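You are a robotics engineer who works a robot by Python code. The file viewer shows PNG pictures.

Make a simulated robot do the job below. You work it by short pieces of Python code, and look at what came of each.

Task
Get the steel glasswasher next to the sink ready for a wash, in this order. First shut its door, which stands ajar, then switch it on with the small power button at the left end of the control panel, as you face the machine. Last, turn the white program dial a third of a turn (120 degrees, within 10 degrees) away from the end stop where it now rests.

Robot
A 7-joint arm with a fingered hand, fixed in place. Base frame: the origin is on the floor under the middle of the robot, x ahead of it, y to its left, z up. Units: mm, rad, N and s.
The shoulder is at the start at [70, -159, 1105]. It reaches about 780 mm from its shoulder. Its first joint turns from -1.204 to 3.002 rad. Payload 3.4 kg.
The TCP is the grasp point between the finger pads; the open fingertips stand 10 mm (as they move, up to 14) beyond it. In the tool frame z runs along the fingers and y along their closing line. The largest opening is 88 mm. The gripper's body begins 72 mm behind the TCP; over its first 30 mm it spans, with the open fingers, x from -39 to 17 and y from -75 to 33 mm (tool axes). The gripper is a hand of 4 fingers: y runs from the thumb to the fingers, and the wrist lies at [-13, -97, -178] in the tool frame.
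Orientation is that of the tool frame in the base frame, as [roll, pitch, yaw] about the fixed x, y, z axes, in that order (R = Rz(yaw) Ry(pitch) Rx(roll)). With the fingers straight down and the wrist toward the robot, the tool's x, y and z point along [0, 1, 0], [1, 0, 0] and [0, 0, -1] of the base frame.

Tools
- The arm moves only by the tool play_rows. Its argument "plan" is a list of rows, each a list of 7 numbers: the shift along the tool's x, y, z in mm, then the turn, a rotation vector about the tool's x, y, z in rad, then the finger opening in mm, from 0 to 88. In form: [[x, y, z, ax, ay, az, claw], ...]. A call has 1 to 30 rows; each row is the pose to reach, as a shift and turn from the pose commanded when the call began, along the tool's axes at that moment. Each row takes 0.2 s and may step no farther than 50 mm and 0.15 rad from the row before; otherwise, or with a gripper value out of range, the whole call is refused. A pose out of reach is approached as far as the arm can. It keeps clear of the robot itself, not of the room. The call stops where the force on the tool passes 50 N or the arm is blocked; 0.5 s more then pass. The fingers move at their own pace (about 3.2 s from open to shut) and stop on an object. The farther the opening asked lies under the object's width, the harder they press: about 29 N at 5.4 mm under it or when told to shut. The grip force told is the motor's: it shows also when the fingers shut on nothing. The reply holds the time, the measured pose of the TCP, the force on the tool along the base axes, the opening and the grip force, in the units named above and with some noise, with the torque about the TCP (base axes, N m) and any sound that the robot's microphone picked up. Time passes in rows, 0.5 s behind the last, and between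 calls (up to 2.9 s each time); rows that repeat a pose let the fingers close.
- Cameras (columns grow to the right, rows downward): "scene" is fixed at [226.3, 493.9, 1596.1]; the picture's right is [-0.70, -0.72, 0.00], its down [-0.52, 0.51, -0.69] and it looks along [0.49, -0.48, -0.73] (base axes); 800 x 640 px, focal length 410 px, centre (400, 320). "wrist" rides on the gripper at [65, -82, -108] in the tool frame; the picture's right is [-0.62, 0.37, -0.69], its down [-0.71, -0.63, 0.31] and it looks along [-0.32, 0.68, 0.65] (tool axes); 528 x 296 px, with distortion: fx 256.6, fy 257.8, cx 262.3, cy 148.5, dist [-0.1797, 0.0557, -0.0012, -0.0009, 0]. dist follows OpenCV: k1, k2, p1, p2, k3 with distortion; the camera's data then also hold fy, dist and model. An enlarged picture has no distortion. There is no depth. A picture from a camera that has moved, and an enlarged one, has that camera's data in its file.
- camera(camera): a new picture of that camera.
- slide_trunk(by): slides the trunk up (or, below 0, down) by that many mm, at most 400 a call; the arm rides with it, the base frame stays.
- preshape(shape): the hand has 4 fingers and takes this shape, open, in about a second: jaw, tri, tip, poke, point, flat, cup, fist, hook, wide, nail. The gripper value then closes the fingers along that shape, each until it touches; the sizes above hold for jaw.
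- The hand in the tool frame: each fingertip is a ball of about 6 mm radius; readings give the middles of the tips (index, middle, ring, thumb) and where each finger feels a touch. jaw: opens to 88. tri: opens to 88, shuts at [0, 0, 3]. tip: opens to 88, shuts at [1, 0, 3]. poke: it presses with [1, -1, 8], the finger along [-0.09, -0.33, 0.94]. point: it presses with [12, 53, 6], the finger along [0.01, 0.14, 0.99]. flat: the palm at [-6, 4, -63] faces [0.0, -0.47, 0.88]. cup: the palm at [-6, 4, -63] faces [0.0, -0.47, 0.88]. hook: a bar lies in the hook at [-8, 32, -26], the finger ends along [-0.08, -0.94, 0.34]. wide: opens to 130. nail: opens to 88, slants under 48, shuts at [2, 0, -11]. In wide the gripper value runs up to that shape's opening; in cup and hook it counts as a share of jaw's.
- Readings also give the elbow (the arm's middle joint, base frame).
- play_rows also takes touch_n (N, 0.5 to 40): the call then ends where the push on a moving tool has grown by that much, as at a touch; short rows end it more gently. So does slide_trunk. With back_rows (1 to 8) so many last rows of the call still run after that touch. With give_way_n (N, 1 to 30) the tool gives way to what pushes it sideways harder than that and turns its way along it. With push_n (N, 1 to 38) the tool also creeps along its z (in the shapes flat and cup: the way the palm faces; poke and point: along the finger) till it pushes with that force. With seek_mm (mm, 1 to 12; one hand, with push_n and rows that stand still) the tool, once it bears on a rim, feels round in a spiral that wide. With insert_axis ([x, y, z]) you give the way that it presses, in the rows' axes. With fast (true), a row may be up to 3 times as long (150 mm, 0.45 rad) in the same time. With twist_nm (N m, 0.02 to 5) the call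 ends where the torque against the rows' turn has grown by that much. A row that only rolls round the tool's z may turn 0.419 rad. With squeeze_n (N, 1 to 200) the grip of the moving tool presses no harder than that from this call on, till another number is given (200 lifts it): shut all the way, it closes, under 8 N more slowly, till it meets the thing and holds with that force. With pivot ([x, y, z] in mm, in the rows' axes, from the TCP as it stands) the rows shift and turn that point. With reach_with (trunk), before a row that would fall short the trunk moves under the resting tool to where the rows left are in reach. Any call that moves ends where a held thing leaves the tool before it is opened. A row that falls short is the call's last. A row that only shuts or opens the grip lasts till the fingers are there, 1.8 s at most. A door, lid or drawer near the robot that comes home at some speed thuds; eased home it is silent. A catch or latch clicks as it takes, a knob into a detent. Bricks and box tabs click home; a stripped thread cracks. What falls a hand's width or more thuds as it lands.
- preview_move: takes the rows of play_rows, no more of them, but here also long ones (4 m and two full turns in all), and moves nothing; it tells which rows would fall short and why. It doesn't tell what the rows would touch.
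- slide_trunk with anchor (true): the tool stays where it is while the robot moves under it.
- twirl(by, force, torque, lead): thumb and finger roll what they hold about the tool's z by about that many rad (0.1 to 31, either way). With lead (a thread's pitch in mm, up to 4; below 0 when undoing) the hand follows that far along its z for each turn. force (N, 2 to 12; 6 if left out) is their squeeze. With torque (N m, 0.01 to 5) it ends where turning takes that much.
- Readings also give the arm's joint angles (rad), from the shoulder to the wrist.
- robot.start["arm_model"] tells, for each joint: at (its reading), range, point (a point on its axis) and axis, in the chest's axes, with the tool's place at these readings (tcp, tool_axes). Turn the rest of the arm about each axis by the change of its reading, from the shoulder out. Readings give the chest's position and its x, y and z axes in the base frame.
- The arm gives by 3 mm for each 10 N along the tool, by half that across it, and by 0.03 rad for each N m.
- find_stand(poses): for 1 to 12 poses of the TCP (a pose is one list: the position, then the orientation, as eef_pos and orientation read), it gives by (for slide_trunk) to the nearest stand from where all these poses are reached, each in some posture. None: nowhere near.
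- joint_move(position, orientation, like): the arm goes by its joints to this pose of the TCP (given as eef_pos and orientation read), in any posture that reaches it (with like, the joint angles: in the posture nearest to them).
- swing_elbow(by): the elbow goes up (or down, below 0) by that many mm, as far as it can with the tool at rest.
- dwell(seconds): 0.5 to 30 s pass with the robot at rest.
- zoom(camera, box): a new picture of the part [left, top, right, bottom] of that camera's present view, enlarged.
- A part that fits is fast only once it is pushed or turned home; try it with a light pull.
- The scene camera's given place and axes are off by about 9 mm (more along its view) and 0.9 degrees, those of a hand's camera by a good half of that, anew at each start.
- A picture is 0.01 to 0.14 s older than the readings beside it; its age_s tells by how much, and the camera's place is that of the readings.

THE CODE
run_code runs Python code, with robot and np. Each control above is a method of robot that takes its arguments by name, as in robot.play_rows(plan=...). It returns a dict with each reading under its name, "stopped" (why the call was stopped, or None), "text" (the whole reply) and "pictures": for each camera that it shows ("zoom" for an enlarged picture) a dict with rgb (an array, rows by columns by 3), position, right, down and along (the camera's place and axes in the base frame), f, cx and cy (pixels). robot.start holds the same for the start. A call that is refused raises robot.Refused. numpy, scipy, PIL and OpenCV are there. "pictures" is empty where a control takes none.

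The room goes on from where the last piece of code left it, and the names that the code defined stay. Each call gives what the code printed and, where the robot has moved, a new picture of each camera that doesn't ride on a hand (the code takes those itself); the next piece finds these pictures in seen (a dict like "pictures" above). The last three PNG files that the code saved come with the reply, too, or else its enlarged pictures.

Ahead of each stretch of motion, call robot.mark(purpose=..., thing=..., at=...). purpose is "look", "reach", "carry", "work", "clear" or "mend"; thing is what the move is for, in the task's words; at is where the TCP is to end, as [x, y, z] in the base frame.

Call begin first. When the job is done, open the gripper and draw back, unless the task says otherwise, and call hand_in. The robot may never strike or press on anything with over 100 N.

Request:
begin()

```text
The code runs in /workdir/runs/start0.
clock: 0.0
eef_pos: [544.4, -35.0, 1194.9]
orientation: [3.14, -0.002, 1.574]
force: [0.7, 1.2, 0.6]
ft_torque: [0.03, 0.04, -0.01]
width: 87.6
grip_force: 0.0
shape: jaw
fingertips: [[4.7, 49.0, 2.6], [-8.8, 50.3, 3.0], [-23.2, 49.8, 0.6], [0.1, -50.1, 1.1]]
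joint angles: [2.833, -0.061, 0.33, 1.333, -0.3, -0.901, 0.431]
elbow: [179.1, -132.9, 1360.0]
trunk travel left (down, up): [-728.0, 112.0]
chest position: [-8.3, -9.2, 1106.0]
chest axes: [[1.0, 0.0003, 0.0075], [-0.0004, 1.0, 0.0083], [-0.0075, -0.0083, 0.9999]]
at 0 s; pictures: scene
```

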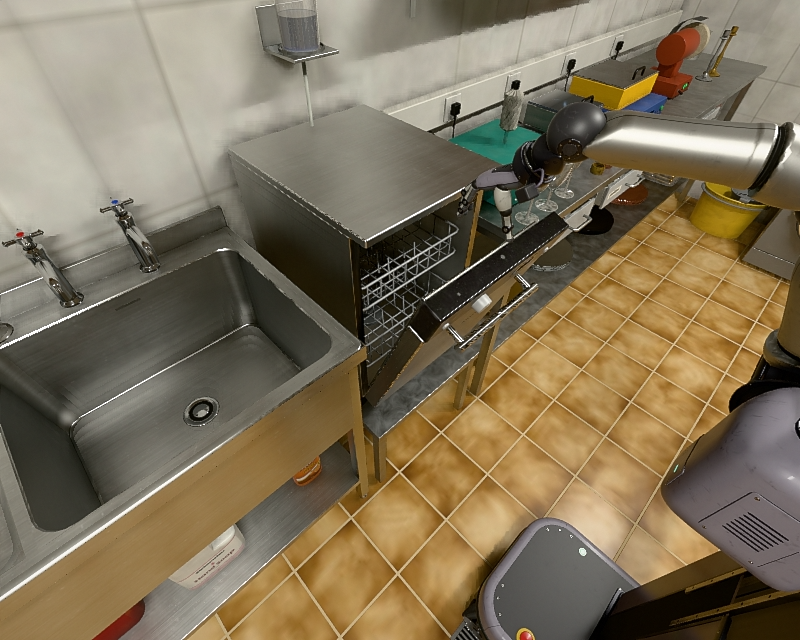

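```python
from PIL import Image
print({k:v for k,v in robot.start.items() if k not in('pictures',)})
def save(p,n):
    Image.fromarray(np.asarray(p['rgb']).astype('uint8')).save(n)
S0=robot.start['pictures']['scene']
print({k:v for k,v in S0.items() if k!='rgb'})
r=robot.zoom(camera='scene',box=[340,180,600,440]); Z0=r['pictures']['zoom']; save(Z0,'z0.png')
print({k:v for k,v in Z0.items() if k!='rgb'}, Z0['rgb'].shape)
r=robot.zoom(camera='scene',box=[400,240,540,360]); Z1=r['pictures']['zoom']; save(Z1,'z1.png')
r=robot.camera(camera='wrist'); W0=r['pictures']['wrist']; save(W0,'w0.png')
print({k:v for k,v in W0.items() if k!='rgb'})
```

```text
{'stopped': None, 'text': 'clock: 0.0\neef_pos: [544.4, -35.0, 1194.9]\norientation: [3.14, -0.002, 1.574]\nforce: [0.7, 1.2, 0.6]\nft_torque: [0.03, 0.04, -0.01]\nwidth: 87.6\ngrip_force: 0.0\nshape: jaw\nfingertips: [[4.7, 49.0, 2.6], [-8.8, 50.3, 3.0], [-23.2, 49.8, 0.6], [0.1, -50.1, 1.1]]\njoint angles: [2.833, -0.061, 0.33, 1.333, -0.3, -0.901, 0.431]\nelbow: [179.1, -132.9, 1360.0]\ntrunk travel left (down, up): [-728.0, 112.0]\nchest position: [-8.3, -9.2, 1106.0]\nchest axes: [[1.0, 0.0003, 0.0075], [-0.0004, 1.0, 0.0083], [-0.0075, -0.0083, 0.9999]]', 'clock': 0.0, 'eef_pos': [544.4, -35.0, 1194.9], 'orientation': [3.14, -0.002, 1.574], 'force': [0.7, 1.2, 0.6], 'ft_torque': [0.03, 0.04, -0.01], 'width': 87.6, 'grip_force': 0.0, 'shape': 'jaw', 'fingertips': [[4.7, 49.0, 2.6], [-8.8, 50.3, 3.0], [-23.2, 49.8, 0.6], [0.1, -50.1, 1.1]], 'joint angles': [2.833, -0.061, 0.33, 1.333, -0.3, -0.901, 0.431], 'elbow': [179.1, -132.9, 1360.0], 'trunk travel left (down, up)': [-728.0, 112.0], 'chest position': [-8.3, -9.2, 1106.0], 'chest axes': [[1.0, 0.0003, 0.0075], [-0.0004, 1.0, 0.0083], [-0.0075, -0.0083, 0.9999]], 'arm_model':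 {'at': [2.83215, -0.06178, 0.33022, 1.33361, -0.30089, -0.90094, 0.4304], 'range': [[-1.15192, 2.96706], [-0.40143, 2.56563], [-2.56563, 2.56563], [0.03491, 2.51327], [-2.86234, 2.86234], [-2.00713, 2.00713], [-3.00197, 3.00197]], 'point': [[78.3, -83.0, -0.8], [78.3, -149.7, -0.2], [104.4, -143.8, 79.3], [190.8, -121.0, 255.9], [281.5, -90.5, 276.3], [468.4, -25.3, 259.4], [500.9, -25.8, 215.0]], 'axis': [[0.0001, -1.0, 0.0083], [0.9502, -0.0025, -0.3117], [0.3111, 0.0696, 0.9478], [-0.3263, 0.9445, 0.0377], [0.9407, 0.3284, -0.0851], [0.3391, -0.9044, 0.259], [0.5904, -0.0098, -0.8071]], 'slides': [False, False, False, False, False, False, False], 'tcp': [562.8, -14.9, 80.1], 'tool_axes': [[-0.0027, 0.9999, -0.0141], [0.9999, 0.0025, -0.0143], [-0.0142, -0.0141, -0.9998]]}}
{'position': array([ 226.3,  493.9, 1596.1]), 'right': array([-0.6973, -0.7168,  0.    ]), 'down': array([-0.5215,  0.5072, -0.6862]), 'along': array([ 0.4918, -0.4784, -0.7275]), 'f': 410.1, 'cx': 400.0, 'cy': 320.0, 'age_s': 0.1}
{'position': array([ 226.3,  493.9, 1596.1]), 'right': array([-0.6973, -0.7168,  0.    ]), 'down': array([-0.5215,  0.5072, -0.6862]), 'along': array([ 0.4918, -0.4784, -0.7275]), 'f': 1009.5, 'cx': 227.7, 'cy': 344.6, 'age_s': 0.1} (640, 800, 3)
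{'position': array([ 461.7,   30.2, 1304.2]), 'right': array([ 0.369 , -0.6189,  0.6935]), 'down': array([-0.6263, -0.7168, -0.3065]), 'along': array([ 0.6867, -0.3212, -0.6521]), 'f': 256.6, 'cx': 262.3, 'cy': 148.5, 'fy': 257.8, 'dist': array([-0.1797,  0.0557, -0.0012, -0.0009,  0.    ]), 'model': 'radial', 'age_s': 0.034}
at 0 s; pictures: z0.png, z1.png, w0.png
```

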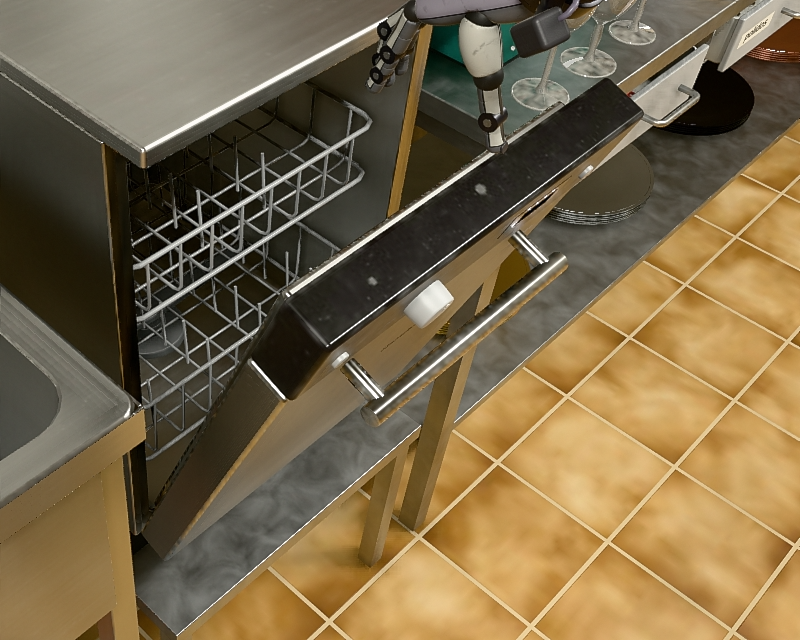

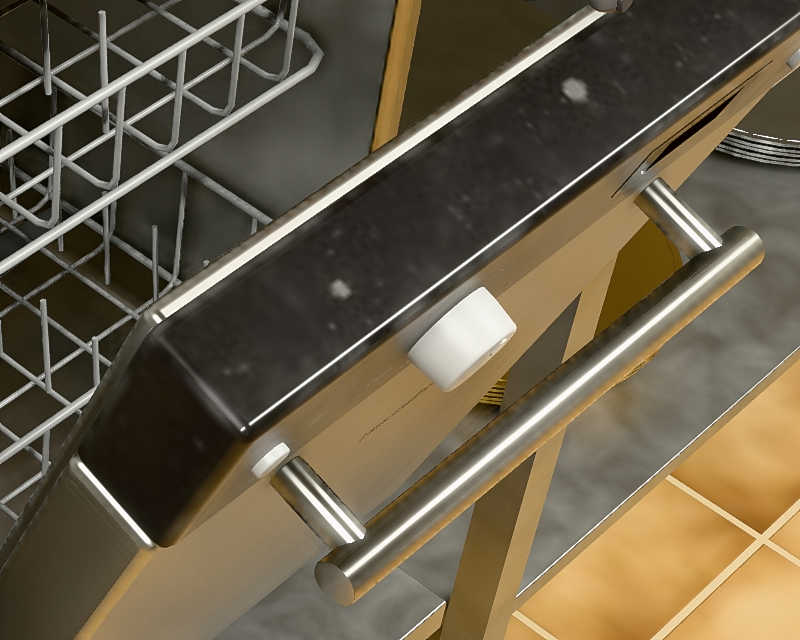

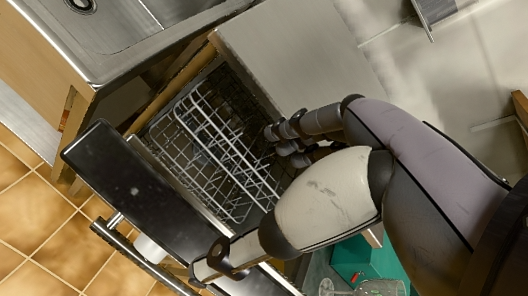

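```python
r=robot.zoom(camera='wrist',box=[30,0,330,296]); WZ=r['pictures']['zoom']; save(WZ,'wz.png')
print({k:v for k,v in WZ.items() if k!='rgb'}, WZ['rgb'].shape)
r=robot.zoom(camera='scene',box=[210,80,530,336]); Z2=r['pictures']['zoom']; save(Z2,'z2.png')
print({k:v for k,v in Z2.items() if k!='rgb'}, Z2['rgb'].shape)
r=robot.zoom(camera='scene',box=[320,330,470,450]); Z3=r['pictures']['zoom']; save(Z3,'z3.png')
print({k:v for k,v in Z3.items() if k!='rgb'}, Z3['rgb'].shape)
```

```text
{'position': array([ 461.7,   30.2, 1304.2]), 'right': array([ 0.369 , -0.6189,  0.6935]), 'down': array([-0.6263, -0.7168, -0.3065]), 'along': array([ 0.6867, -0.3212, -0.6521]), 'f': 221.0, 'cx': 269.7, 'cy': 147.7, 'age_s': 0.034} (296, 528, 3)
{'position': array([ 226.3,  493.9, 1596.1]), 'right': array([-0.6973, -0.7168,  0.    ]), 'down': array([-0.5215,  0.5072, -0.6862]), 'along': array([ 0.4918, -0.4784, -0.7275]), 'f': 1025.3, 'cx': 475.0, 'cy': 600.0, 'age_s': 0.1} (640, 800, 3)
{'position': array([ 226.3,  493.9, 1596.1]), 'right': array([-0.6973, -0.7168,  0.    ]), 'down': array([-0.5215,  0.5072, -0.6862]), 'along': array([ 0.4918, -0.4784, -0.7275]), 'f': 2187.2, 'cx': 426.7, 'cy': -53.3, 'age_s': 0.1} (640, 800, 3)
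at 0 s; pictures: wz.png, z2.png, z3.png
```

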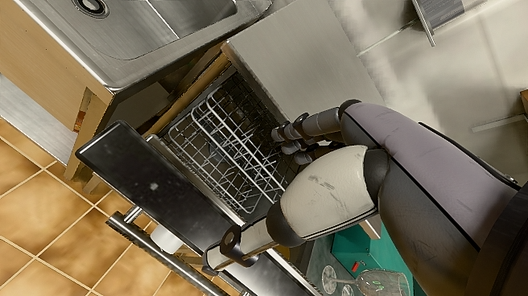

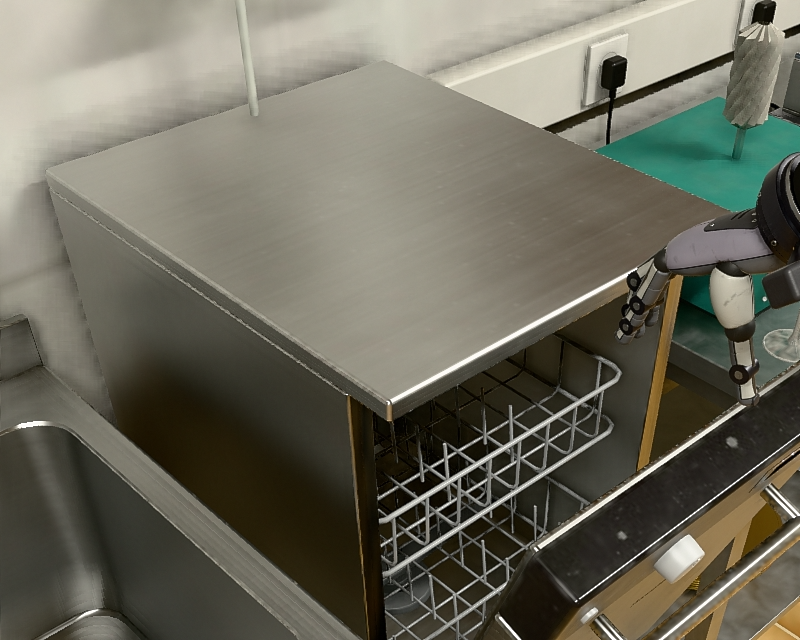

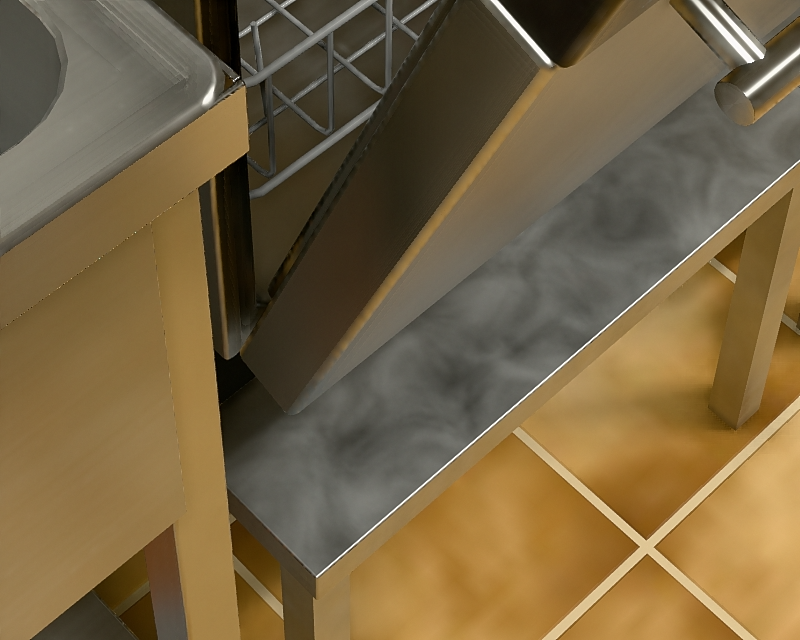

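```python
def sv(p,n,s=2):
    im=Image.fromarray(np.asarray(p['rgb']).astype('uint8')); im=im.resize((im.width*s,im.height*s),Image.LANCZOS); im.save(n)
r=robot.zoom(camera='wrist',box=[40,100,220,200]); WA=r['pictures']['zoom']; sv(WA,'wa.png')
r=robot.zoom(camera='wrist',box=[60,190,240,290]); WB=r['pictures']['zoom']; sv(WB,'wb.png')
r=robot.zoom(camera='wrist',box=[150,0,330,100]); WC=r['pictures']['zoom']; sv(WC,'wc.png')
for p in (WA,WB,WC): print({k:v for k,v in p.items() if k in('f','cx','cy')}, p['rgb'].shape)
```

```text
{'f': 641.2, 'cx': 634.1, 'cy': 142.8} (296, 528, 3)
{'f': 622.9, 'cx': 575.3, 'cy': -101.1} (296, 528, 3)
{'f': 670.1, 'cx': 329.3, 'cy': 423.0} (296, 528, 3)
at 0 s; pictures: wa.png, wb.png, wc.png
```

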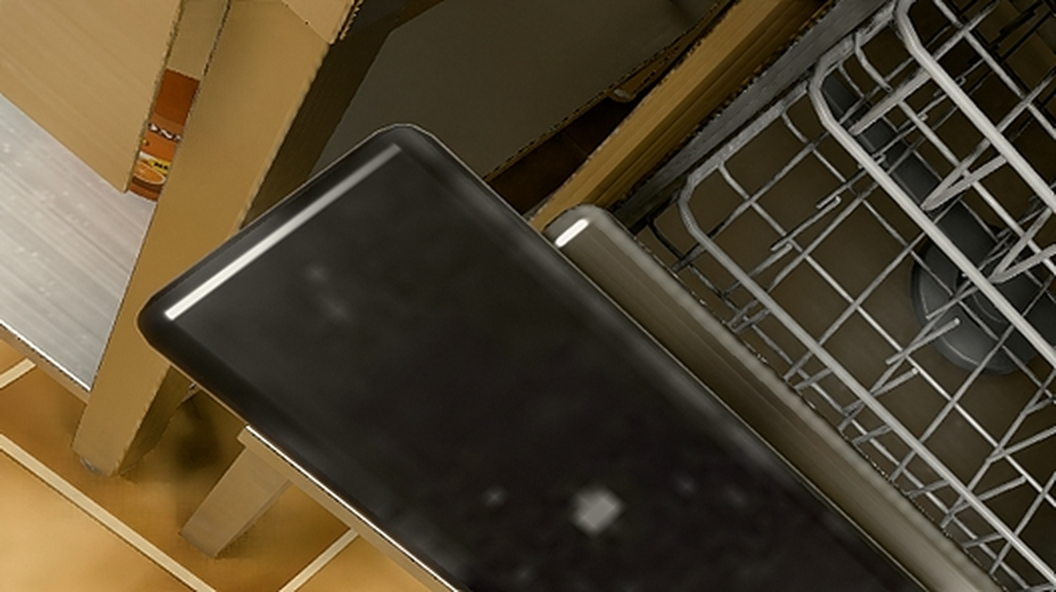

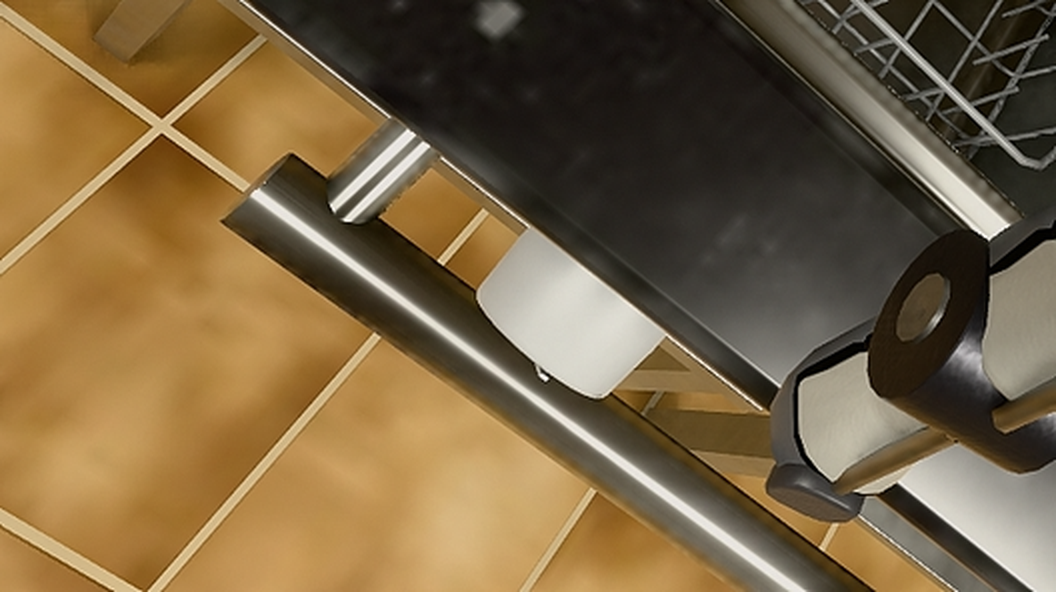

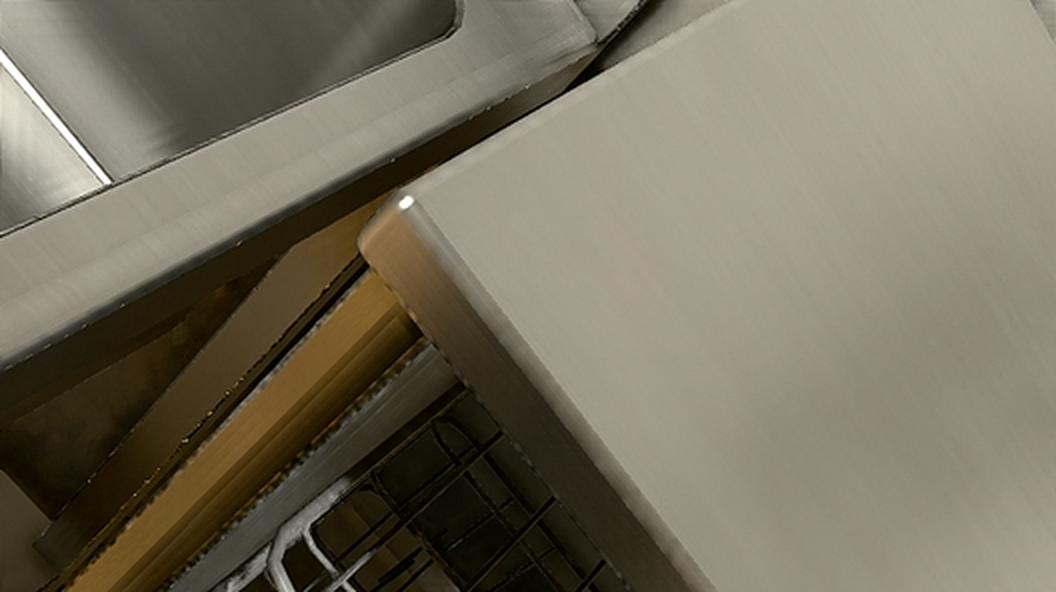

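```python
np.set_printoptions(precision=3,suppress=True,linewidth=150)
def ray(p,u,v):
    d=np.array(p['right'])*(u-p['cx'])/p['f']+np.array(p['down'])*(v-p['cy'])/p.get('fy',p['f'])+np.array(p['along'])
    return np.array(p['position'],float),d/np.linalg.norm(d)
def tri(*rs):
    A=np.zeros((3,3));b=np.zeros(3)
    for o,d in rs:
        M=np.eye(3)-np.outer(d,d);A+=M;b+=M@o
    x=np.linalg.solve(A,b)
    return x,[round(float(np.linalg.norm(np.cross(x-o,d))),1) for o,d in rs]
def proj(p,X):
    d=np.array(X)-p['position']; z=d@p['along']
    return np.array([p['cx']+p['f']*(d@p['right'])/z,p['cy']+p.get('fy',p['f'])*(d@p['down'])/z])
def hit(r,n,c):
    o,d=r; n=np.array(n,float); t=(c-o@n)/(d@n); return o+t*d
print('spot',tri(ray(Z1,340,289),ray(WA,597/2,510/2)))
print('door top front left',tri(ray(Z1,245,430),ray(WA,160/2,320/2)))
print('door top back left',tri(ray(Z1,146,328),ray(WA,402/2,135/2)))
print('liner corner',tri(ray(Z1,157,316),ray(WA,582/2,220/2)))
print('handle left end',tri(ray(Z1,335,583),ray(WB,256/2,187/2)))
print('dial face',tri(ray(Z1,482,360),ray(WB,535/2,355/2)))
print('lid corner',tri(ray(Z2,389,402),ray(WC,405/2,202/2)))
print('sink corner',tri(ray(Z3,246,85),ray(WZ,114,94)))
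print('floor cross',tri(ray(Z3,647,546),ray(WB,160/2,127/2)), hit(ray(Z3,647,546),[0,0,1],0),hit(ray(WB,80,63.5),[0,0,1],0))
print('thumb',proj(Z0,np.array([544.4-50.1,-35.0,1194.9-1.1])),proj(Z0,np.array([544.4+49,-35.0+4.7,1194.9-2.6])))
```

```text
spot (array([ 560.025,    2.406, 1047.74 ]), [6.1, 6.1])
door top front left (array([ 541.885,   73.332, 1038.794]), [6.3, 6.3])
door top back left (array([ 588.512,   74.224, 1053.628]), [8.1, 8.1])
liner corner (array([ 612.439,   44.254, 1025.063]), [5.7, 5.7])
handle left end (array([542.649,  -0.437, 892.414]), [6.7, 6.7])
dial face (array([530.085, -59.478, 991.381]), [7.1, 7.1])
lid corner (array([ 754.584,   73.678, 1106.946]), [4.8, 4.8])
sink corner (array([689.656, 142.508, 895.178]), [5.2, 5.2])
floor cross (array([578.849,  12.41 , 514.616]), [23.4, 23.4]) [ 712.134 -223.715    0.   ] [692.979  11.423   0.   ]
thumb [514.143 147.972] [394.447  93.674]
at 0 s; pictures: none, as the robot has not moved
```

```python
for n,(u,v) in dict(fl=(389,402),bl=(48,170),br=(383,60),fr_edge=(625,277),r_edge=(725,209)).items():
    print(n,hit(ray(Z2,u,v),[0,0,1],1107))
print('door right corner',hit(ray(Z0,642,112),[0,0,1],1039),hit(ray(Z0,328,347),[0,0,1],1039))
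print('handle',hit(ray(Z1,745,248),[0,0,1],892),hit(ray(Z1,335,583),[0,0,1],892))
r=robot.zoom(camera='scene',box=[445,155,565,251]); ZH=r['pictures']['zoom']; save(ZH,'zh.png')
r=robot.zoom(camera='wrist',box=[230,100,380,184]); WH=r['pictures']['zoom']; sv(WH,'wh.png')
r=robot.zoom(camera='scene',box=[450,480,650,640]); ZB=r['pictures']['zoom']; save(ZB,'zb.png')
from scipy.spatial.transform import Rotation as Rot
def RR(o): return Rot.from_euler('xyz',o).as_matrix()
P0=np.array(robot.start['eef_pos']);R0=RR(robot.start['orientation'])
for t in robot.start['fingertips']:
    X=P0+R0@np.array(t); print(X,proj(ZH,X),proj(WH,X)*2,proj(WB,X)*2)
```

```text
fl [ 761.444   69.545 1107.   ]
bl [1339.625   57.214 1107.   ]
br [1333.875 -416.192 1107.   ]
fr_edge [ 756.289 -216.851 1107.   ]
r_edge [ 772.976 -395.017 1107.   ]
door right corner [ 545.054 -376.339 1039.   ] [ 548.182   74.88  1039.   ]
handle [ 546.565 -298.086  892.   ] [549.313   1.377 892.   ]
[ 593.389  -30.138 1192.387] [151.28  420.394] [300.444 294.062] [1207.832 -235.989]
[ 594.733  -43.633 1191.963] [179.317 400.205] [377.059 378.182] [1262.75  -175.691]
[ 594.275  -58.039 1194.333] [215.579 372.655] [469.333 467.597] [1328.892 -111.599]
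[ 494.302  -35.058 1193.72 ] [475.829 567.645] [-143.882 1248.222] [889.339 447.954]
at 0 s; pictures: zh.png, wh.png, zb.png
```

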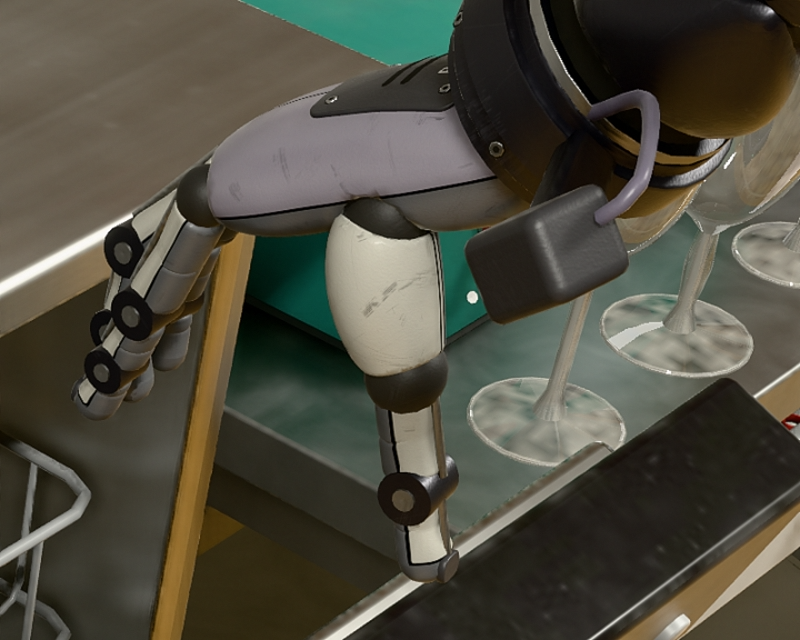

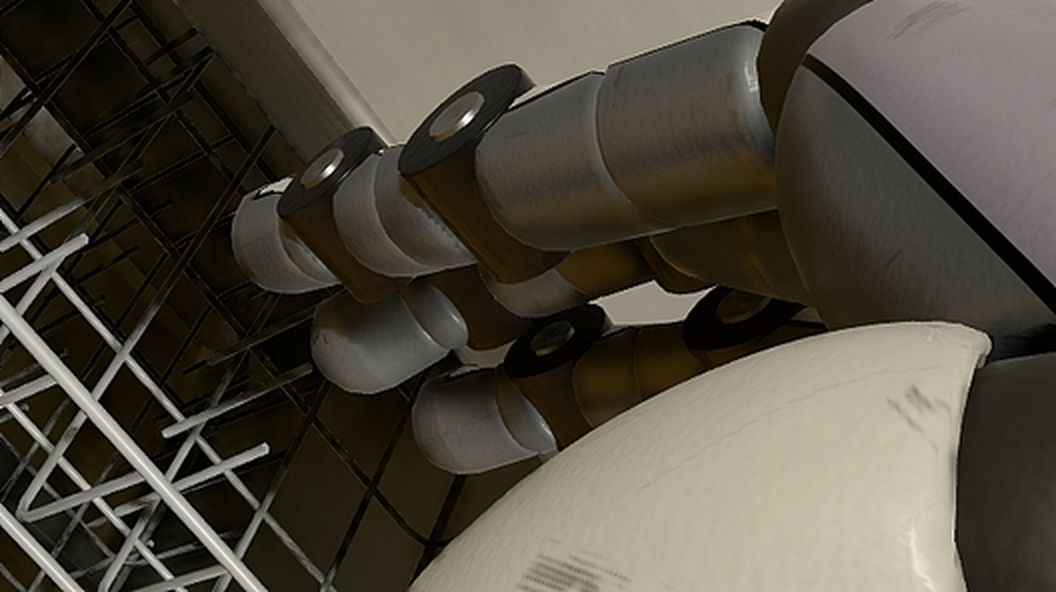

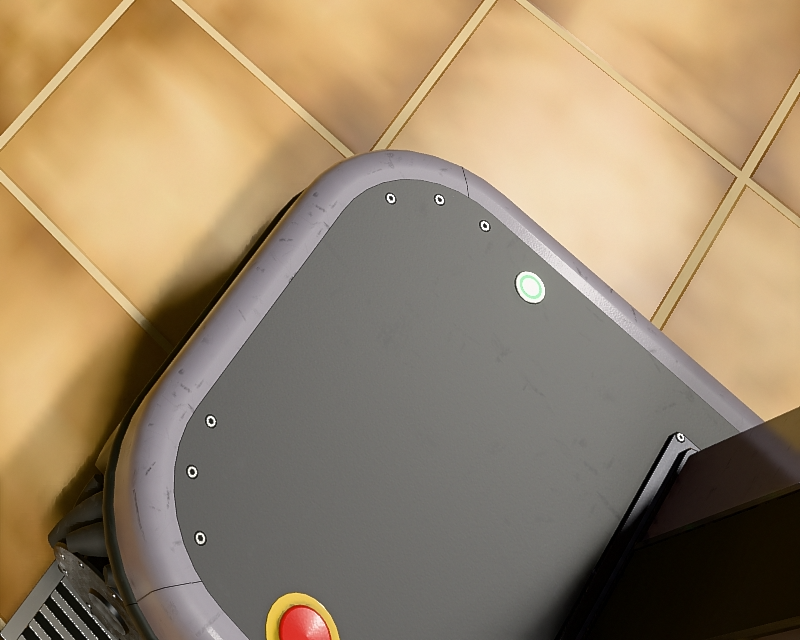

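```python
r=robot.zoom(camera='scene',box=[270,420,530,628]); F1=r['pictures']['zoom']; save(F1,'f1.png')
r=robot.zoom(camera='scene',box=[500,230,760,438]); F2=r['pictures']['zoom']; save(F2,'f2.png')
r=robot.zoom(camera='wrist',box=[0,130,200,296]); F3=r['pictures']['zoom']; sv(F3,'f3.png')
```

```text
at 0 s; pictures: f1.png, f2.png, f3.png
```

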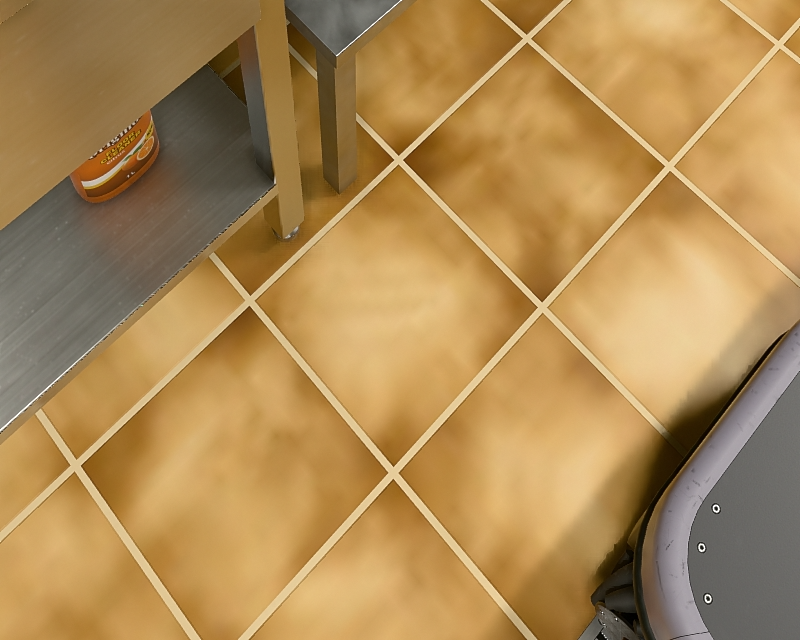

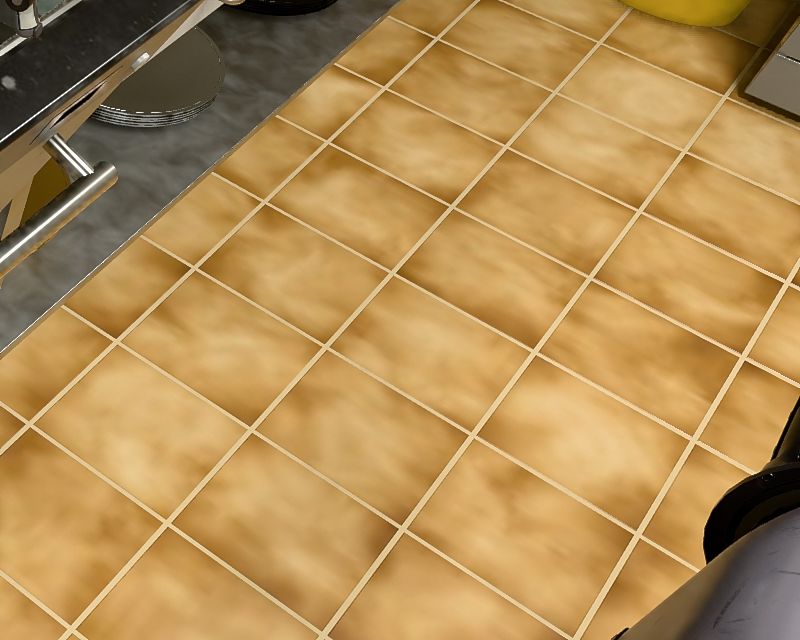

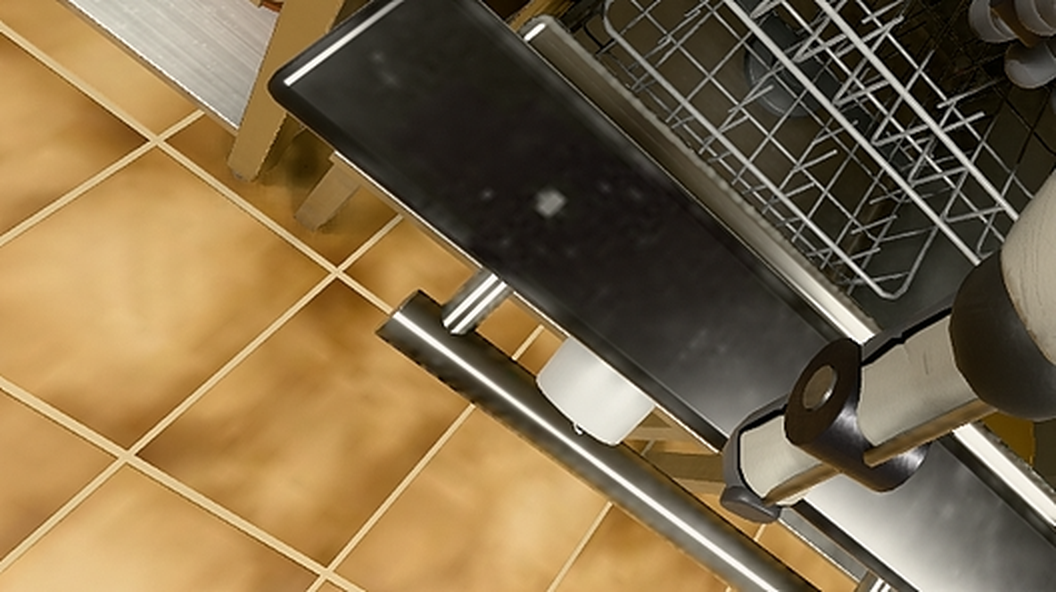

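```python
from scipy.optimize import least_squares
fl_s=[(F1,77,465),(F1,251,299),(F1,398,159),(F1,527,38),(F1,394,472),(F1,543,308),(F1,669,167),(F1,779,44),
(F2,29,425),(F2,117,341),(F2,195,268),(F2,265,202),(F2,328,142),(F2,385,87),(F2,437,38),(F2,71,630),(F2,167,523),(F2,252,429),(F2,326,346),(F2,393,273),(F2,453,206),(F2,507,146),(F2,403,529),(F2,473,435),(F2,535,352),(F2,590,278),(F2,640,211),(F2,638,536),(F2,694,440),(F2,743,357),(F2,788,283),(ZB,743,178)]
fl_w=[(F3,156/2,141/2),(F3,337/2,272/2),(F3,126/2,457/2),(F3,327/2,575/2)]
for p,u,v in fl_s[:8]+fl_w: print(hit(ray(p,u,v),[0,0,1],0))
G0=np.array([712,10.]);g0=235
def idx(p,u,v):
    X=hit(ray(p,u,v),[0,0,1],0)[:2]; return (X-G0)/g0
print(np.array([idx(*a) for a in fl_s+fl_w]).T)
```

```text
[714.376 515.663   0.   ]
[714.461 267.62    0.   ]
[714.318  22.721   0.   ]
[ 712.297 -223.688    0.   ]
[465.949 269.897   0.   ]
[464.194  24.887   0.   ]
[ 464.312 -219.272    0.   ]
[ 464.35  -465.628    0.   ]
[694.671 257.044   0.   ]
[694.663  11.109   0.   ]
[448.051  12.13    0.   ]
[ 447.096 -234.412    0.   ]
[[ 0.01   0.01   0.01   0.001 -1.047 -1.054 -1.054 -1.054 -0.011 -0.012 -0.021 -0.027 -0.029 -0.027 -0.032 -1.058 -1.059 -1.064 -1.063 -1.072 -1.074
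  -1.076 -2.107 -2.108 -2.11  -2.111 -2.112 -3.145 -3.141 -3.141 -3.147 -3.141 -0.074 -0.074 -1.123 -1.127]
 [ 2.152  1.096  0.054 -0.994  1.106  0.063 -0.976 -2.024 -3.069 -4.123 -5.154 -6.187 -7.22  -8.258 -9.277 -2.015 -3.06  -4.104 -5.137 -6.162 -7.198
  -8.225 -4.074 -5.107 -6.134 -7.156 -8.185 -5.069 -6.111 -7.129 -8.148 -1.989  1.051  0.005  0.009 -1.04 ]]
at 0 s; pictures: none, as the robot has not moved
```

```python
G0=np.array([708,18.]);g0=245
ij_s=[np.round(idx(*a)) for a in fl_s]; ij_w=[np.round(idx(*a)) for a in fl_w]
def corr_s(p,c):
    q=dict(p);M=Rot.from_rotvec(c[3:6]).as_matrix()
    q['position']=np.array(p['position'])+c[:3]
    for k in('right','down','along'):q[k]=M@np.array(p[k])
    return q
def corr_w(p,c):  # offsets in the camera's own axes
    q=dict(p);C=np.array([p['right'],p['down'],p['along']]).T
    q['position']=np.array(p['position'])+C@c[:3]
    C2=C@Rot.from_rotvec(c[3:6]).as_matrix()
    q['right'],q['down'],q['along']=C2.T
    return q
shared={'spot':((Z1,340,289),(WA,597/2,510/2),0.7),
'dfl':((Z1,245,430),(WA,160/2,320/2),2),
'liner':((Z1,157,316),(WA,582/2,220/2),2),
'hl':((Z1,335,583),(WB,256/2,187/2),1),
'dial':((Z1,482,360),(WB,535/2,355/2),2),
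'lid':((Z2,389,402),(WC,405/2,202/2),1.5),
'sink':((Z3,246,85),(WZ,114,94),4),
'leg':((F1,340,194),(WA,214/2,558/2),3)}
tips=[P0+R0@np.array(t) for t in robot.start['fingertips']]
tip_s=[(0,ZH,97,402),(1,ZH,133,385),(2,ZH,168,355),(3,ZH,423,562)]
tip_w=[(0,WH,282/2,245/2),(1,WH,360/2,345/2),(2,WH,458/2,425/2),(3,WB,835/2,435/2)]
def perp(r,X):
    o,d=r; return np.cross(X-o,d)
def res(x):
    cs,cw=x[:6],x[6:12];gx,gy,ga,gs=x[12:16]
    out=[cs[:3]/7,cs[3:]/0.011,cw[:3]/4,cw[3:]/0.007]
    M=np.array([[np.cos(ga),-np.sin(ga)],[np.sin(ga),np.cos(ga)]])
    for (p,u,v),ij in zip(fl_s,ij_s): out.append((hit(ray(corr_s(p,cs),u,v),[0,0,1],0)[:2]-([gx,gy]+M@ij*gs))/2)
    for (p,u,v),ij in zip(fl_w,ij_w): out.append((hit(ray(corr_w(p,cw),u,v),[0,0,1],0)[:2]-([gx,gy]+M@ij*gs))/2)
    for k,(a,b,s) in shared.items():
        ra=ray(corr_s(a[0],cs),*a[1:]);rb=ray(corr_w(b[0],cw),*b[1:]);n=np.cross(ra[1],rb[1]);n/=np.linalg.norm(n)
        out.append([(ra[0]-rb[0])@n/s])
    for i,p,u,v in tip_s: out.append(perp(ray(corr_s(p,cs),u,v),tips[i])/2)
    for i,p,u,v in tip_w: out.append(perp(ray(corr_w(p,cw),u,v),tips[i])/1.5)
    return np.concatenate(out)
x0=np.zeros(16);x0[12:]=[708,18,0,245]
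s=least_squares(res,x0,x_scale=[1,1,1,.001,.001,.001]*2+[1,1,.001,1]);print(s.x,s.cost);print(s.fun[-32:])
CS,CW=s.x[:6],s.x[6:12]
def rs(p,u,v):return ray(corr_s(p,CS),u,v)
def rw(p,u,v):return ray(corr_w(p,CW),u,v)
PT={}
for k,(a,b,_) in shared.items():
    PT[k],e=tri(rs(*a),rw(*b));print(k,PT[k],e)
zl=PT['lid'][2]
for n,(u,v) in dict(fl=(389,402),bl=(48,170),br=(383,60),fr_edge=(625,277),r_edge=(725,209)).items():
    print(n,hit(rs(Z2,u,v),[0,0,1],zl))
print('door right corner',hit(rs(Z0,642,112),[0,0,1],PT['dfl'][2]),hit(rs(Z0,328,347),[0,0,1],PT['dfl'][2]))
print('handle',hit(rs(Z1,745,248),[0,0,1],PT['hl'][2]))
yl=PT['dfl'][1]+2
for n,a in dict(bot_front=(Z3,293,413),bot_back=(Z3,243,355),panel_bot_front=(Z3,556,68),panel_bot_back=(Z1,75,458),top_back=(Z1,146,325),top_front=(Z1,245,430),side_top=(Z2,352,397),side_bot=(Z3,226,357),lid_under=(Z2,390,420)).items():
    print(n,hit(rs(*a),[0,1,0],yl))
```

```text
[  1.07   -7.419  -2.199  -0.007   0.02   -0.003   3.738   2.642   2.964  -0.008  -0.008  -0.003 678.406   5.237  -0.005 245.499] 18.55798104839735
[ 0.04   0.146 -0.356 -0.36   0.799  0.409 -0.753  2.754  0.038 -0.442  0.603 -0.055  0.158 -0.26  -0.226 -0.15  -0.002  0.472  0.171  0.092  0.141
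 -0.417  0.369 -0.155  0.18  -0.291 -0.1   -0.498  0.258  0.435  1.019 -0.434]
spot [ 551.863   -4.297 1048.183] [0.0, 0.0]
dfl [ 534.087   65.813 1038.874] [0.1, 0.1]
liner [ 602.135   37.561 1027.089] [0.4, 0.4]
hl [532.841  -8.316 892.015] [0.2, 0.2]
dial [522.625 -68.161 988.319] [0.8, 0.8]
lid [ 739.233   67.142 1108.339] [0.3, 0.3]
sink [676.226 133.863 897.622] [1.5, 1.5]
leg [721.236  64.6   -91.787] [4.1, 4.1]
fl [ 739.668   66.874 1108.339]
bl [1280.158   63.181 1108.339]
br [1280.824 -395.114 1108.339]
fr_edge [ 736.141 -216.118 1108.339]
r_edge [ 753.083 -392.757 1108.339]
door right corner [ 531.452 -385.233 1038.874] [ 533.881   66.742 1038.874]
handle [ 530.136 -308.171  892.015]
bot_front [734.934  67.813 490.456]
bot_back [777.658  67.813 502.73 ]
panel_bot_front [566.907  67.813 947.857]
panel_bot_back [611.467  67.813 963.434]
top_back [ 581.167   67.813 1057.519]
top_front [ 532.792   67.813 1041.5  ]
side_top [ 785.796   67.813 1088.952]
side_bot [794.226  67.813 481.522]
lid_under [ 738.431   67.813 1092.053]
at 0 s; pictures: none, as the robot has not moved
```

```python
th0=np.radians(20.2); H=np.array([781.,0,503.])
nD=np.array([np.cos(th0),0,np.sin(th0)]); cD=nD@np.array([532.5,0,1040])
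def Ry(a): return Rot.from_rotvec([0,a,0]).as_matrix()
def Rx(a): return Rot.from_rotvec([a,0,0]).as_matrix()
def Rz(a): return Rot.from_rotvec([0,0,a]).as_matrix()
def shut(X,a=th0): return H+Ry(a)@(X-H)
for n,a,off in [('btnL',(Z1,272,462),5),('btnR',(Z0,587,173),5),('dispL',(Z1,642,172),1),('dispR',(Z1,738,94),1),('text',(Z1,395,413),0)]:
    X=hit(rs(*a),nD,cD-off);print(n,X,shut(X))
print(shut(PT['dial']),shut(PT['hl']))
AM=robot.start['arm_model']
def FK(q,chest=None):
    chest=chest or robot.start
    M=np.eye(3);t=np.zeros(3);pts=[];axs=[]
    for i in range(7):
        p=M@np.array(AM['point'][i])+t;a=M@np.array(AM['axis'][i]);pts.append(p);axs.append(a)
        Q=Rot.from_rotvec(a/np.linalg.norm(a)*(q[i]-AM['at'][i])).as_matrix()
        M=Q@M;t=Q@(t-p)+p
    C=np.array(chest['chest axes']).T;c=np.array(chest['chest position'])
    return C@(M@np.array(AM['tcp'])+t)+c, C@M@np.array(AM['tool_axes']).T,[C@p+c for p in pts],[C@a for a in axs]
print(FK(robot.start['joint angles'])[:2])
def IK(q,P,R,chest=None):
    q=np.array(q,float)
    for _ in range(30):
        p,r_,pts,axs=FK(q,chest)
        e=np.r_[(P-p)/300,Rot.from_matrix(R@r_.T).as_rotvec()]
        if np.linalg.norm(e)<1e-4:break
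        J=np.array([np.r_[np.cross(a,p-o)/300,a] for o,a in zip(pts,axs)]).T
        q+=J.T@np.linalg.solve(J@J.T+1e-4*np.eye(6),e)
    return q
RH=np.array([[0,0,1],[1,0,0],[0,1,0]],float) # tool z ahead, y up
def ori(roll=0,down=0,yaw=0): return Rz(np.radians(yaw))@Ry(np.radians(down))@Rx(np.radians(roll))@RH
def rows_of(poses,Pc,Rc):
    return [list(map(float,np.r_[Rc.T@(P-Pc),Rot.from_matrix(Rc.T@R).as_rotvec(),w])) for P,R,w in poses]
def bez(c,t):
    c=[np.array(x,float) for x in c]
    while len(c)>1:c=[a*(1-t)+b*t for a,b in zip(c,c[1:])]
    return c[0]
def slerp(Ra,Rb,t): return Ra@Rot.from_rotvec(Rot.from_matrix(Ra.T@Rb).as_rotvec()*t).as_matrix()
def ease(t,a=0.2):
    v=1/(1-a)
    return v*t*t/(2*a) if t<a else (1-v*(1-t)**2/(2*a) if t>1-a else v*(t-a/2))
for roll,down in [(0,0),(0,20),(45,0),(60,10),(90,0),(-45,0),(-60,10),(-90,0)]:
    R1=ori(roll,down);N=24
    ps=[(bez([P0,[470,-70,1170],[430,-140,1010],[500,-145,990]],ease((i+1)/N)),slerp(R0,R1,ease((i+1)/N)),10) for i in range(N)]
    q=robot.start['joint angles']
    for P,R,w in ps:q=IK(q,P,R)
    print(roll,down,q,FK(q)[2][3]); print(robot.preview_move(plan=rows_of(ps,P0,R0))['text'])
```

```text
btnL [550.376  23.775 976.934] [ 728.21    23.775 1027.418]
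btnR [ 556.159 -367.027  961.216] [ 728.21  -367.027 1010.669]
dispL [ 561.462 -242.351  958.388] [ 732.21  -242.351 1006.185]
dispR [ 557.861 -309.399  968.174] [ 732.21  -309.399 1016.612]
text [ 616.145 -167.952  812.66 ] [ 733.21  -167.952  850.538]
[ 706.097  -68.161 1047.685] [682.431  -8.316 953.777]
(array([ 553.938,  -24.69 , 1190.915]), array([[-0.002,  1.   , -0.006],
       [ 1.   ,  0.002, -0.004],
       [-0.004, -0.006, -1.   ]]))
0 0 [ 1.852 -0.605 -0.361  2.12   0.822  2.124  0.695] [ 303.966   -7.919 1144.965]
would fall short: row 12, 13, 14, 15, 16, 17, 18, 19, 20, 21, 22, 23, 24 (row 12: joint 4 at its end (1 is at the shoulder); short by 15.0 mm and 0.07 rad; another posture of the arm reaches the last pose; with reach_with the robot looks for a place from which the rows are in reach)
fingertips at the last pose, as now bent (base frame): [[504.0, -138.0, 1038.0], [505.0, -152.0, 1039.0], [502.0, -166.0, 1039.0], [503.0, -143.0, 939.0]]
0 20 [ 2.153 -0.595 -0.244  2.356  0.492  1.851  0.594] [ 281.994   -7.736 1211.537]
would fall short: row 13, 14, 15, 16, 17, 18, 19, 20, 21, 22, 23, 24 (row 13: joint 4 at its end (1 is at the shoulder); short by 12.0 mm and 0.052 rad; another posture of the arm reaches the last pose; with reach_with the robot looks for a place from which the rows are in reach)
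fingertips at the last pose, as now bent (base frame): [[521.0, -138.0, 1034.0], [522.0, -152.0, 1035.0], [519.0, -166.0, 1036.0], [486.0, -143.0, 942.0]]
45 0 [ 2.047 -0.803 -0.161  2.136  1.216  1.625  1.264] [ 258.573   39.249 1170.639]
would fall short: row 12, 13, 14, 15, 16, 17, 18, 19, 20, 21, 22, 23, 24 (row 12: joint 4 at its end (1 is at the shoulder); short by 13.0 mm and 0.07 rad; another posture of the arm reaches the last pose; with reach_with the robot looks for a place from which the rows are in reach)
fingertips at the last pose, as now bent (base frame): [[504.0, -174.0, 1027.0], [505.0, -185.0, 1018.0], [502.0, -194.0, 1008.0], [503.0, -108.0, 954.0]]
60 10 [ 2.345 -0.985 -0.043  2.253  1.245  1.133  1.376] [ 201.222   73.579 1193.664]
would fall short: row 13, 14, 15, 16, 17, 18, 19, 20, 21, 22, 23, 24 (row 13: joint 4 at its end (1 is at the shoulder); short by 15.0 mm and 0.07 rad; another posture of the arm reaches the last pose; with reach_with the robot looks for a place from which the rows are in reach)
fingertips at the last pose, as now bent (base frame): [[509.0, -183.0, 1017.0], [508.0, -191.0, 1005.0], [503.0, -198.0, 994.0], [498.0, -100.0, 964.0]]
90 0 [ 2.429 -0.706  0.145  2.228  1.24   1.183  1.682] [ 228.794   25.797 1245.759]
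would fall short: row 13, 14, 15, 16, 17, 18, 19, 20, 21, 22, 23, 24 (row 13: joint 4 at its end (1 is at the shoulder); short by 18.0 mm and 0.122 rad; another posture of the arm reaches the last pose; with reach_with the robot looks for a place from which the rows are in reach)
fingertips at the last pose, as now bent (base frame): [[504.0, -192.0, 994.0], [505.0, -193.0, 980.0], [502.0, -193.0, 966.0], [503.0, -93.0, 989.0]]
-45 0 [ 1.874 -0.506 -0.546  2.188  0.185  2.293 -0.098] [ 317.614  -35.978 1157.099]
would fall short: row 12, 13, 14, 15, 16, 17, 18, 19, 20, 21, 22, 23, 24 (row 12: joint 4 at its end (1 is at the shoulder); short by 9.0 mm and 0.052 rad; another posture of the arm reaches the last pose; with reach_with the robot looks for a place from which the rows are in reach)
fingertips at the last pose, as now bent (base frame): [[504.0, -105.0, 1020.0], [505.0, -114.0, 1031.0], [502.0, -124.0, 1041.0], [503.0, -178.0, 954.0]]
-60 10 [ 2.121 -0.398 -0.502  2.297 -0.346  2.076 -0.477] [ 307.487  -63.052 1221.446]
would fall short: row 13, 14, 15, 16, 17, 18, 19, 20, 21, 22, 23, 24 (row 13: joint 4 at its end (1 is at the shoulder); short by 10.0 mm and 0.052 rad; another posture of the arm reaches the last pose; with reach_with the robot looks for a place from which the rows are in reach)
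fingertips at the last pose, as now bent (base frame): [[507.0, -98.0, 1009.0], [511.0, -104.0, 1021.0], [510.0, -111.0, 1033.0], [498.0, -186.0, 964.0]]
-90 0 [ 2.072 -0.537 -0.647  2.305 -0.413  2.041 -0.878] [ 299.425  -30.34  1204.894]
would fall short: row 13, 14, 15, 16, 17, 18, 19, 20, 21, 22, 23, 24 (row 13: joint 4 at its end (1 is at the shoulder); short by 8.0 mm and 0.052 rad; another posture of the arm reaches the last pose; with reach_with the robot looks for a place from which the rows are in reach)
fingertips at the last pose, as now bent (base frame): [[504.0, -94.0, 984.0], [505.0, -93.0, 998.0], [502.0, -93.0, 1012.0], [503.0, -193.0, 989.0]]
at 0 s; pictures: scene
```

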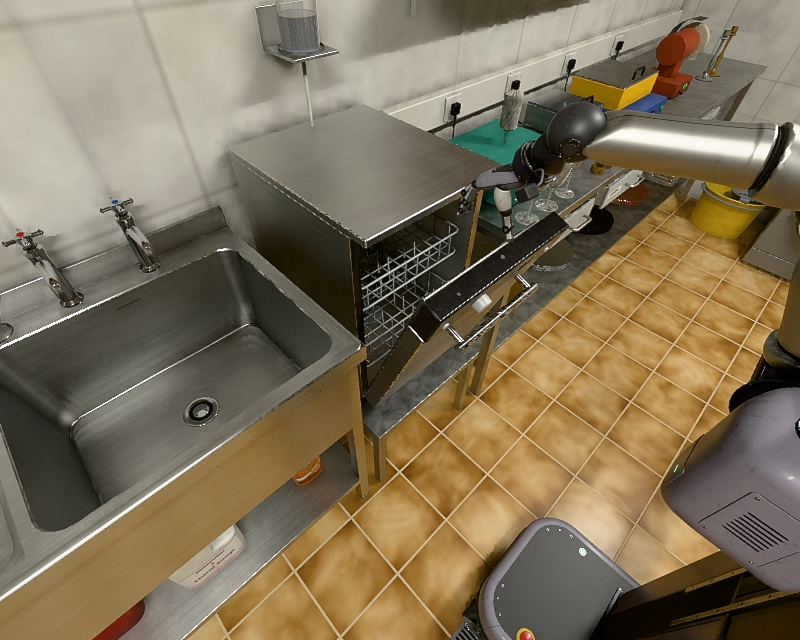

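```python
def doorpt(a,y=-150,zc=1045,xf=733.):  # point on the door face at opening angle a
    return H+Ry(-a)@(np.array([xf,y,zc])-H)
print(doorpt(th0))
for roll,down,yaw in [(0,10,0),(0,20,0),(30,15,0),(45,10,0),(60,10,0),(60,0,0),(90,0,0),(90,10,0)]:
    R1=ori(roll,down,yaw);N=20
    ps=[(bez([P0,[510,-60,1140],[480,-135,1010],[520,-150,992]],ease((i+1)/N)),slerp(R0,R1,ease((i+1)/N)),10) for i in range(N)]
    ps2=ps+[(doorpt(th0*(1-t))-[9,0,0],ori(roll,down*(1-t),yaw),0) for t in (0.25,0.5,0.75,1)]+[(np.array([670,-100,1047.]),ori(roll),0),(np.array([680,35,1047.]),ori(roll),0),(np.array([725,35,1047.]),ori(roll),0)]
    q=robot.start['joint angles'];Q=[]
    for P,R,w in ps2:q=IK(q,P+[10,10,-4],R);Q.append(q)
    print(roll,down,Q[N-1],np.max(Q,0)[3]); print(robot.preview_move(plan=rows_of(ps2,P0,R0))['text'].split('\n')[0])
```

```text
[ 548.801 -150.     995.089]
0 10 [ 1.965 -0.649 -0.361  2.144  0.671  1.888  0.636] 2.4532794911279865
would fall short: row 12, 13, 14, 15, 16, 17, 18, 19, 20, 21, 22, 23, 24, 25, 26, 27 (row 12: joint 5 at its end (1 is at the shoulder); short by 16.0 mm and 0.087 rad; another posture of the arm reaches the last pose; with reach_with the robot looks for a place from which the rows are in reach)
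0 20 [ 2.121 -0.648 -0.304  2.248  0.51   1.732  0.609] 2.450390306625986
would fall short: row 13, 14, 15, 16, 17, 18, 19, 20, 21, 22, 23, 24, 25, 26, 27 (row 13: joint 5 at its end (1 is at the shoulder); short by 18.0 mm and 0.087 rad; another posture of the arm reaches the last pose; with reach_with the robot looks for a place from which the rows are in reach)
30 15 [ 2.135 -0.85  -0.24   2.187  0.961  1.433  1.016] 2.438701817946929
would fall short: row 14, 15, 16, 17, 18, 19, 20, 21, 22, 23, 24, 25, 26 (row 14: joint 5, 7 at its end (1 is at the shoulder); short by 9.0 mm and 0.052 rad; another posture of the arm reaches the last pose; with reach_with the robot looks for a place from which the rows are in reach)
45 10 [ 2.15  -0.896 -0.204  2.135  1.138  1.324  1.174] 2.4309629614852297
would fall short: row 14, 15, 16, 17, 18, 19, 20, 21, 22, 23, 24, 25, 26, 27 (row 14: joint 5, 7 at its end (1 is at the shoulder); short by 11.0 mm and 0.07 rad; another posture of the arm reaches the last pose; with reach_with the robot looks for a place from which the rows are in reach)
60 10 [ 2.269 -0.956 -0.139  2.139  1.235  1.1    1.309] 2.4180904289756526
would fall short: row 14, 15, 16, 17, 18, 19, 20, 21, 22, 23, 24, 25, 26, 27 (row 14: joint 5, 7 at its end (1 is at the shoulder); short by 5.0 mm and 0.035 rad; another posture of the arm reaches the last pose; with reach_with the robot looks for a place from which the rows are in reach)
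60 0 [ 2.124 -0.816 -0.137  2.047  1.253  1.397  1.345] 2.4342867910505213
would fall short: row 13, 14, 15, 16, 17, 18, 19, 20, 21, 22, 23, 24, 25, 26, 27 (row 13: joint 4, 5, 7 at its end (1 is at the shoulder); short by 13.0 mm and 0.087 rad; another posture of the arm reaches the last pose; with reach_with the robot looks for a place from which the rows are in reach)
90 0 [ 2.374 -0.729  0.061  2.112  1.253  1.113  1.624] 2.420985979414396
would fall short: row 13, 14, 15, 16, 17, 18, 19, 20, 21, 22, 23, 24, 25, 26, 27 (row 13: joint 5, 7 at its end (1 is at the shoulder); short by 5.0 mm and 0.035 rad; another posture of the arm reaches the last pose; with reach_with the robot looks for a place from which the rows are in reach)
90 10 [ 2.527 -0.967 -0.007  2.156  1.333  0.687  1.557] 2.390355858249263
would fall short: row 15, 16, 17, 18, 19, 20, 21, 22, 23, 24, 25, 26, 27 (row 15: joint 5, 7 at its end (1 is at the shoulder); short by 11.0 mm and 0.105 rad; another posture of the arm reaches the last pose; with reach_with the robot looks for a place from which the rows are in reach)
at 0 s; pictures: scene
```

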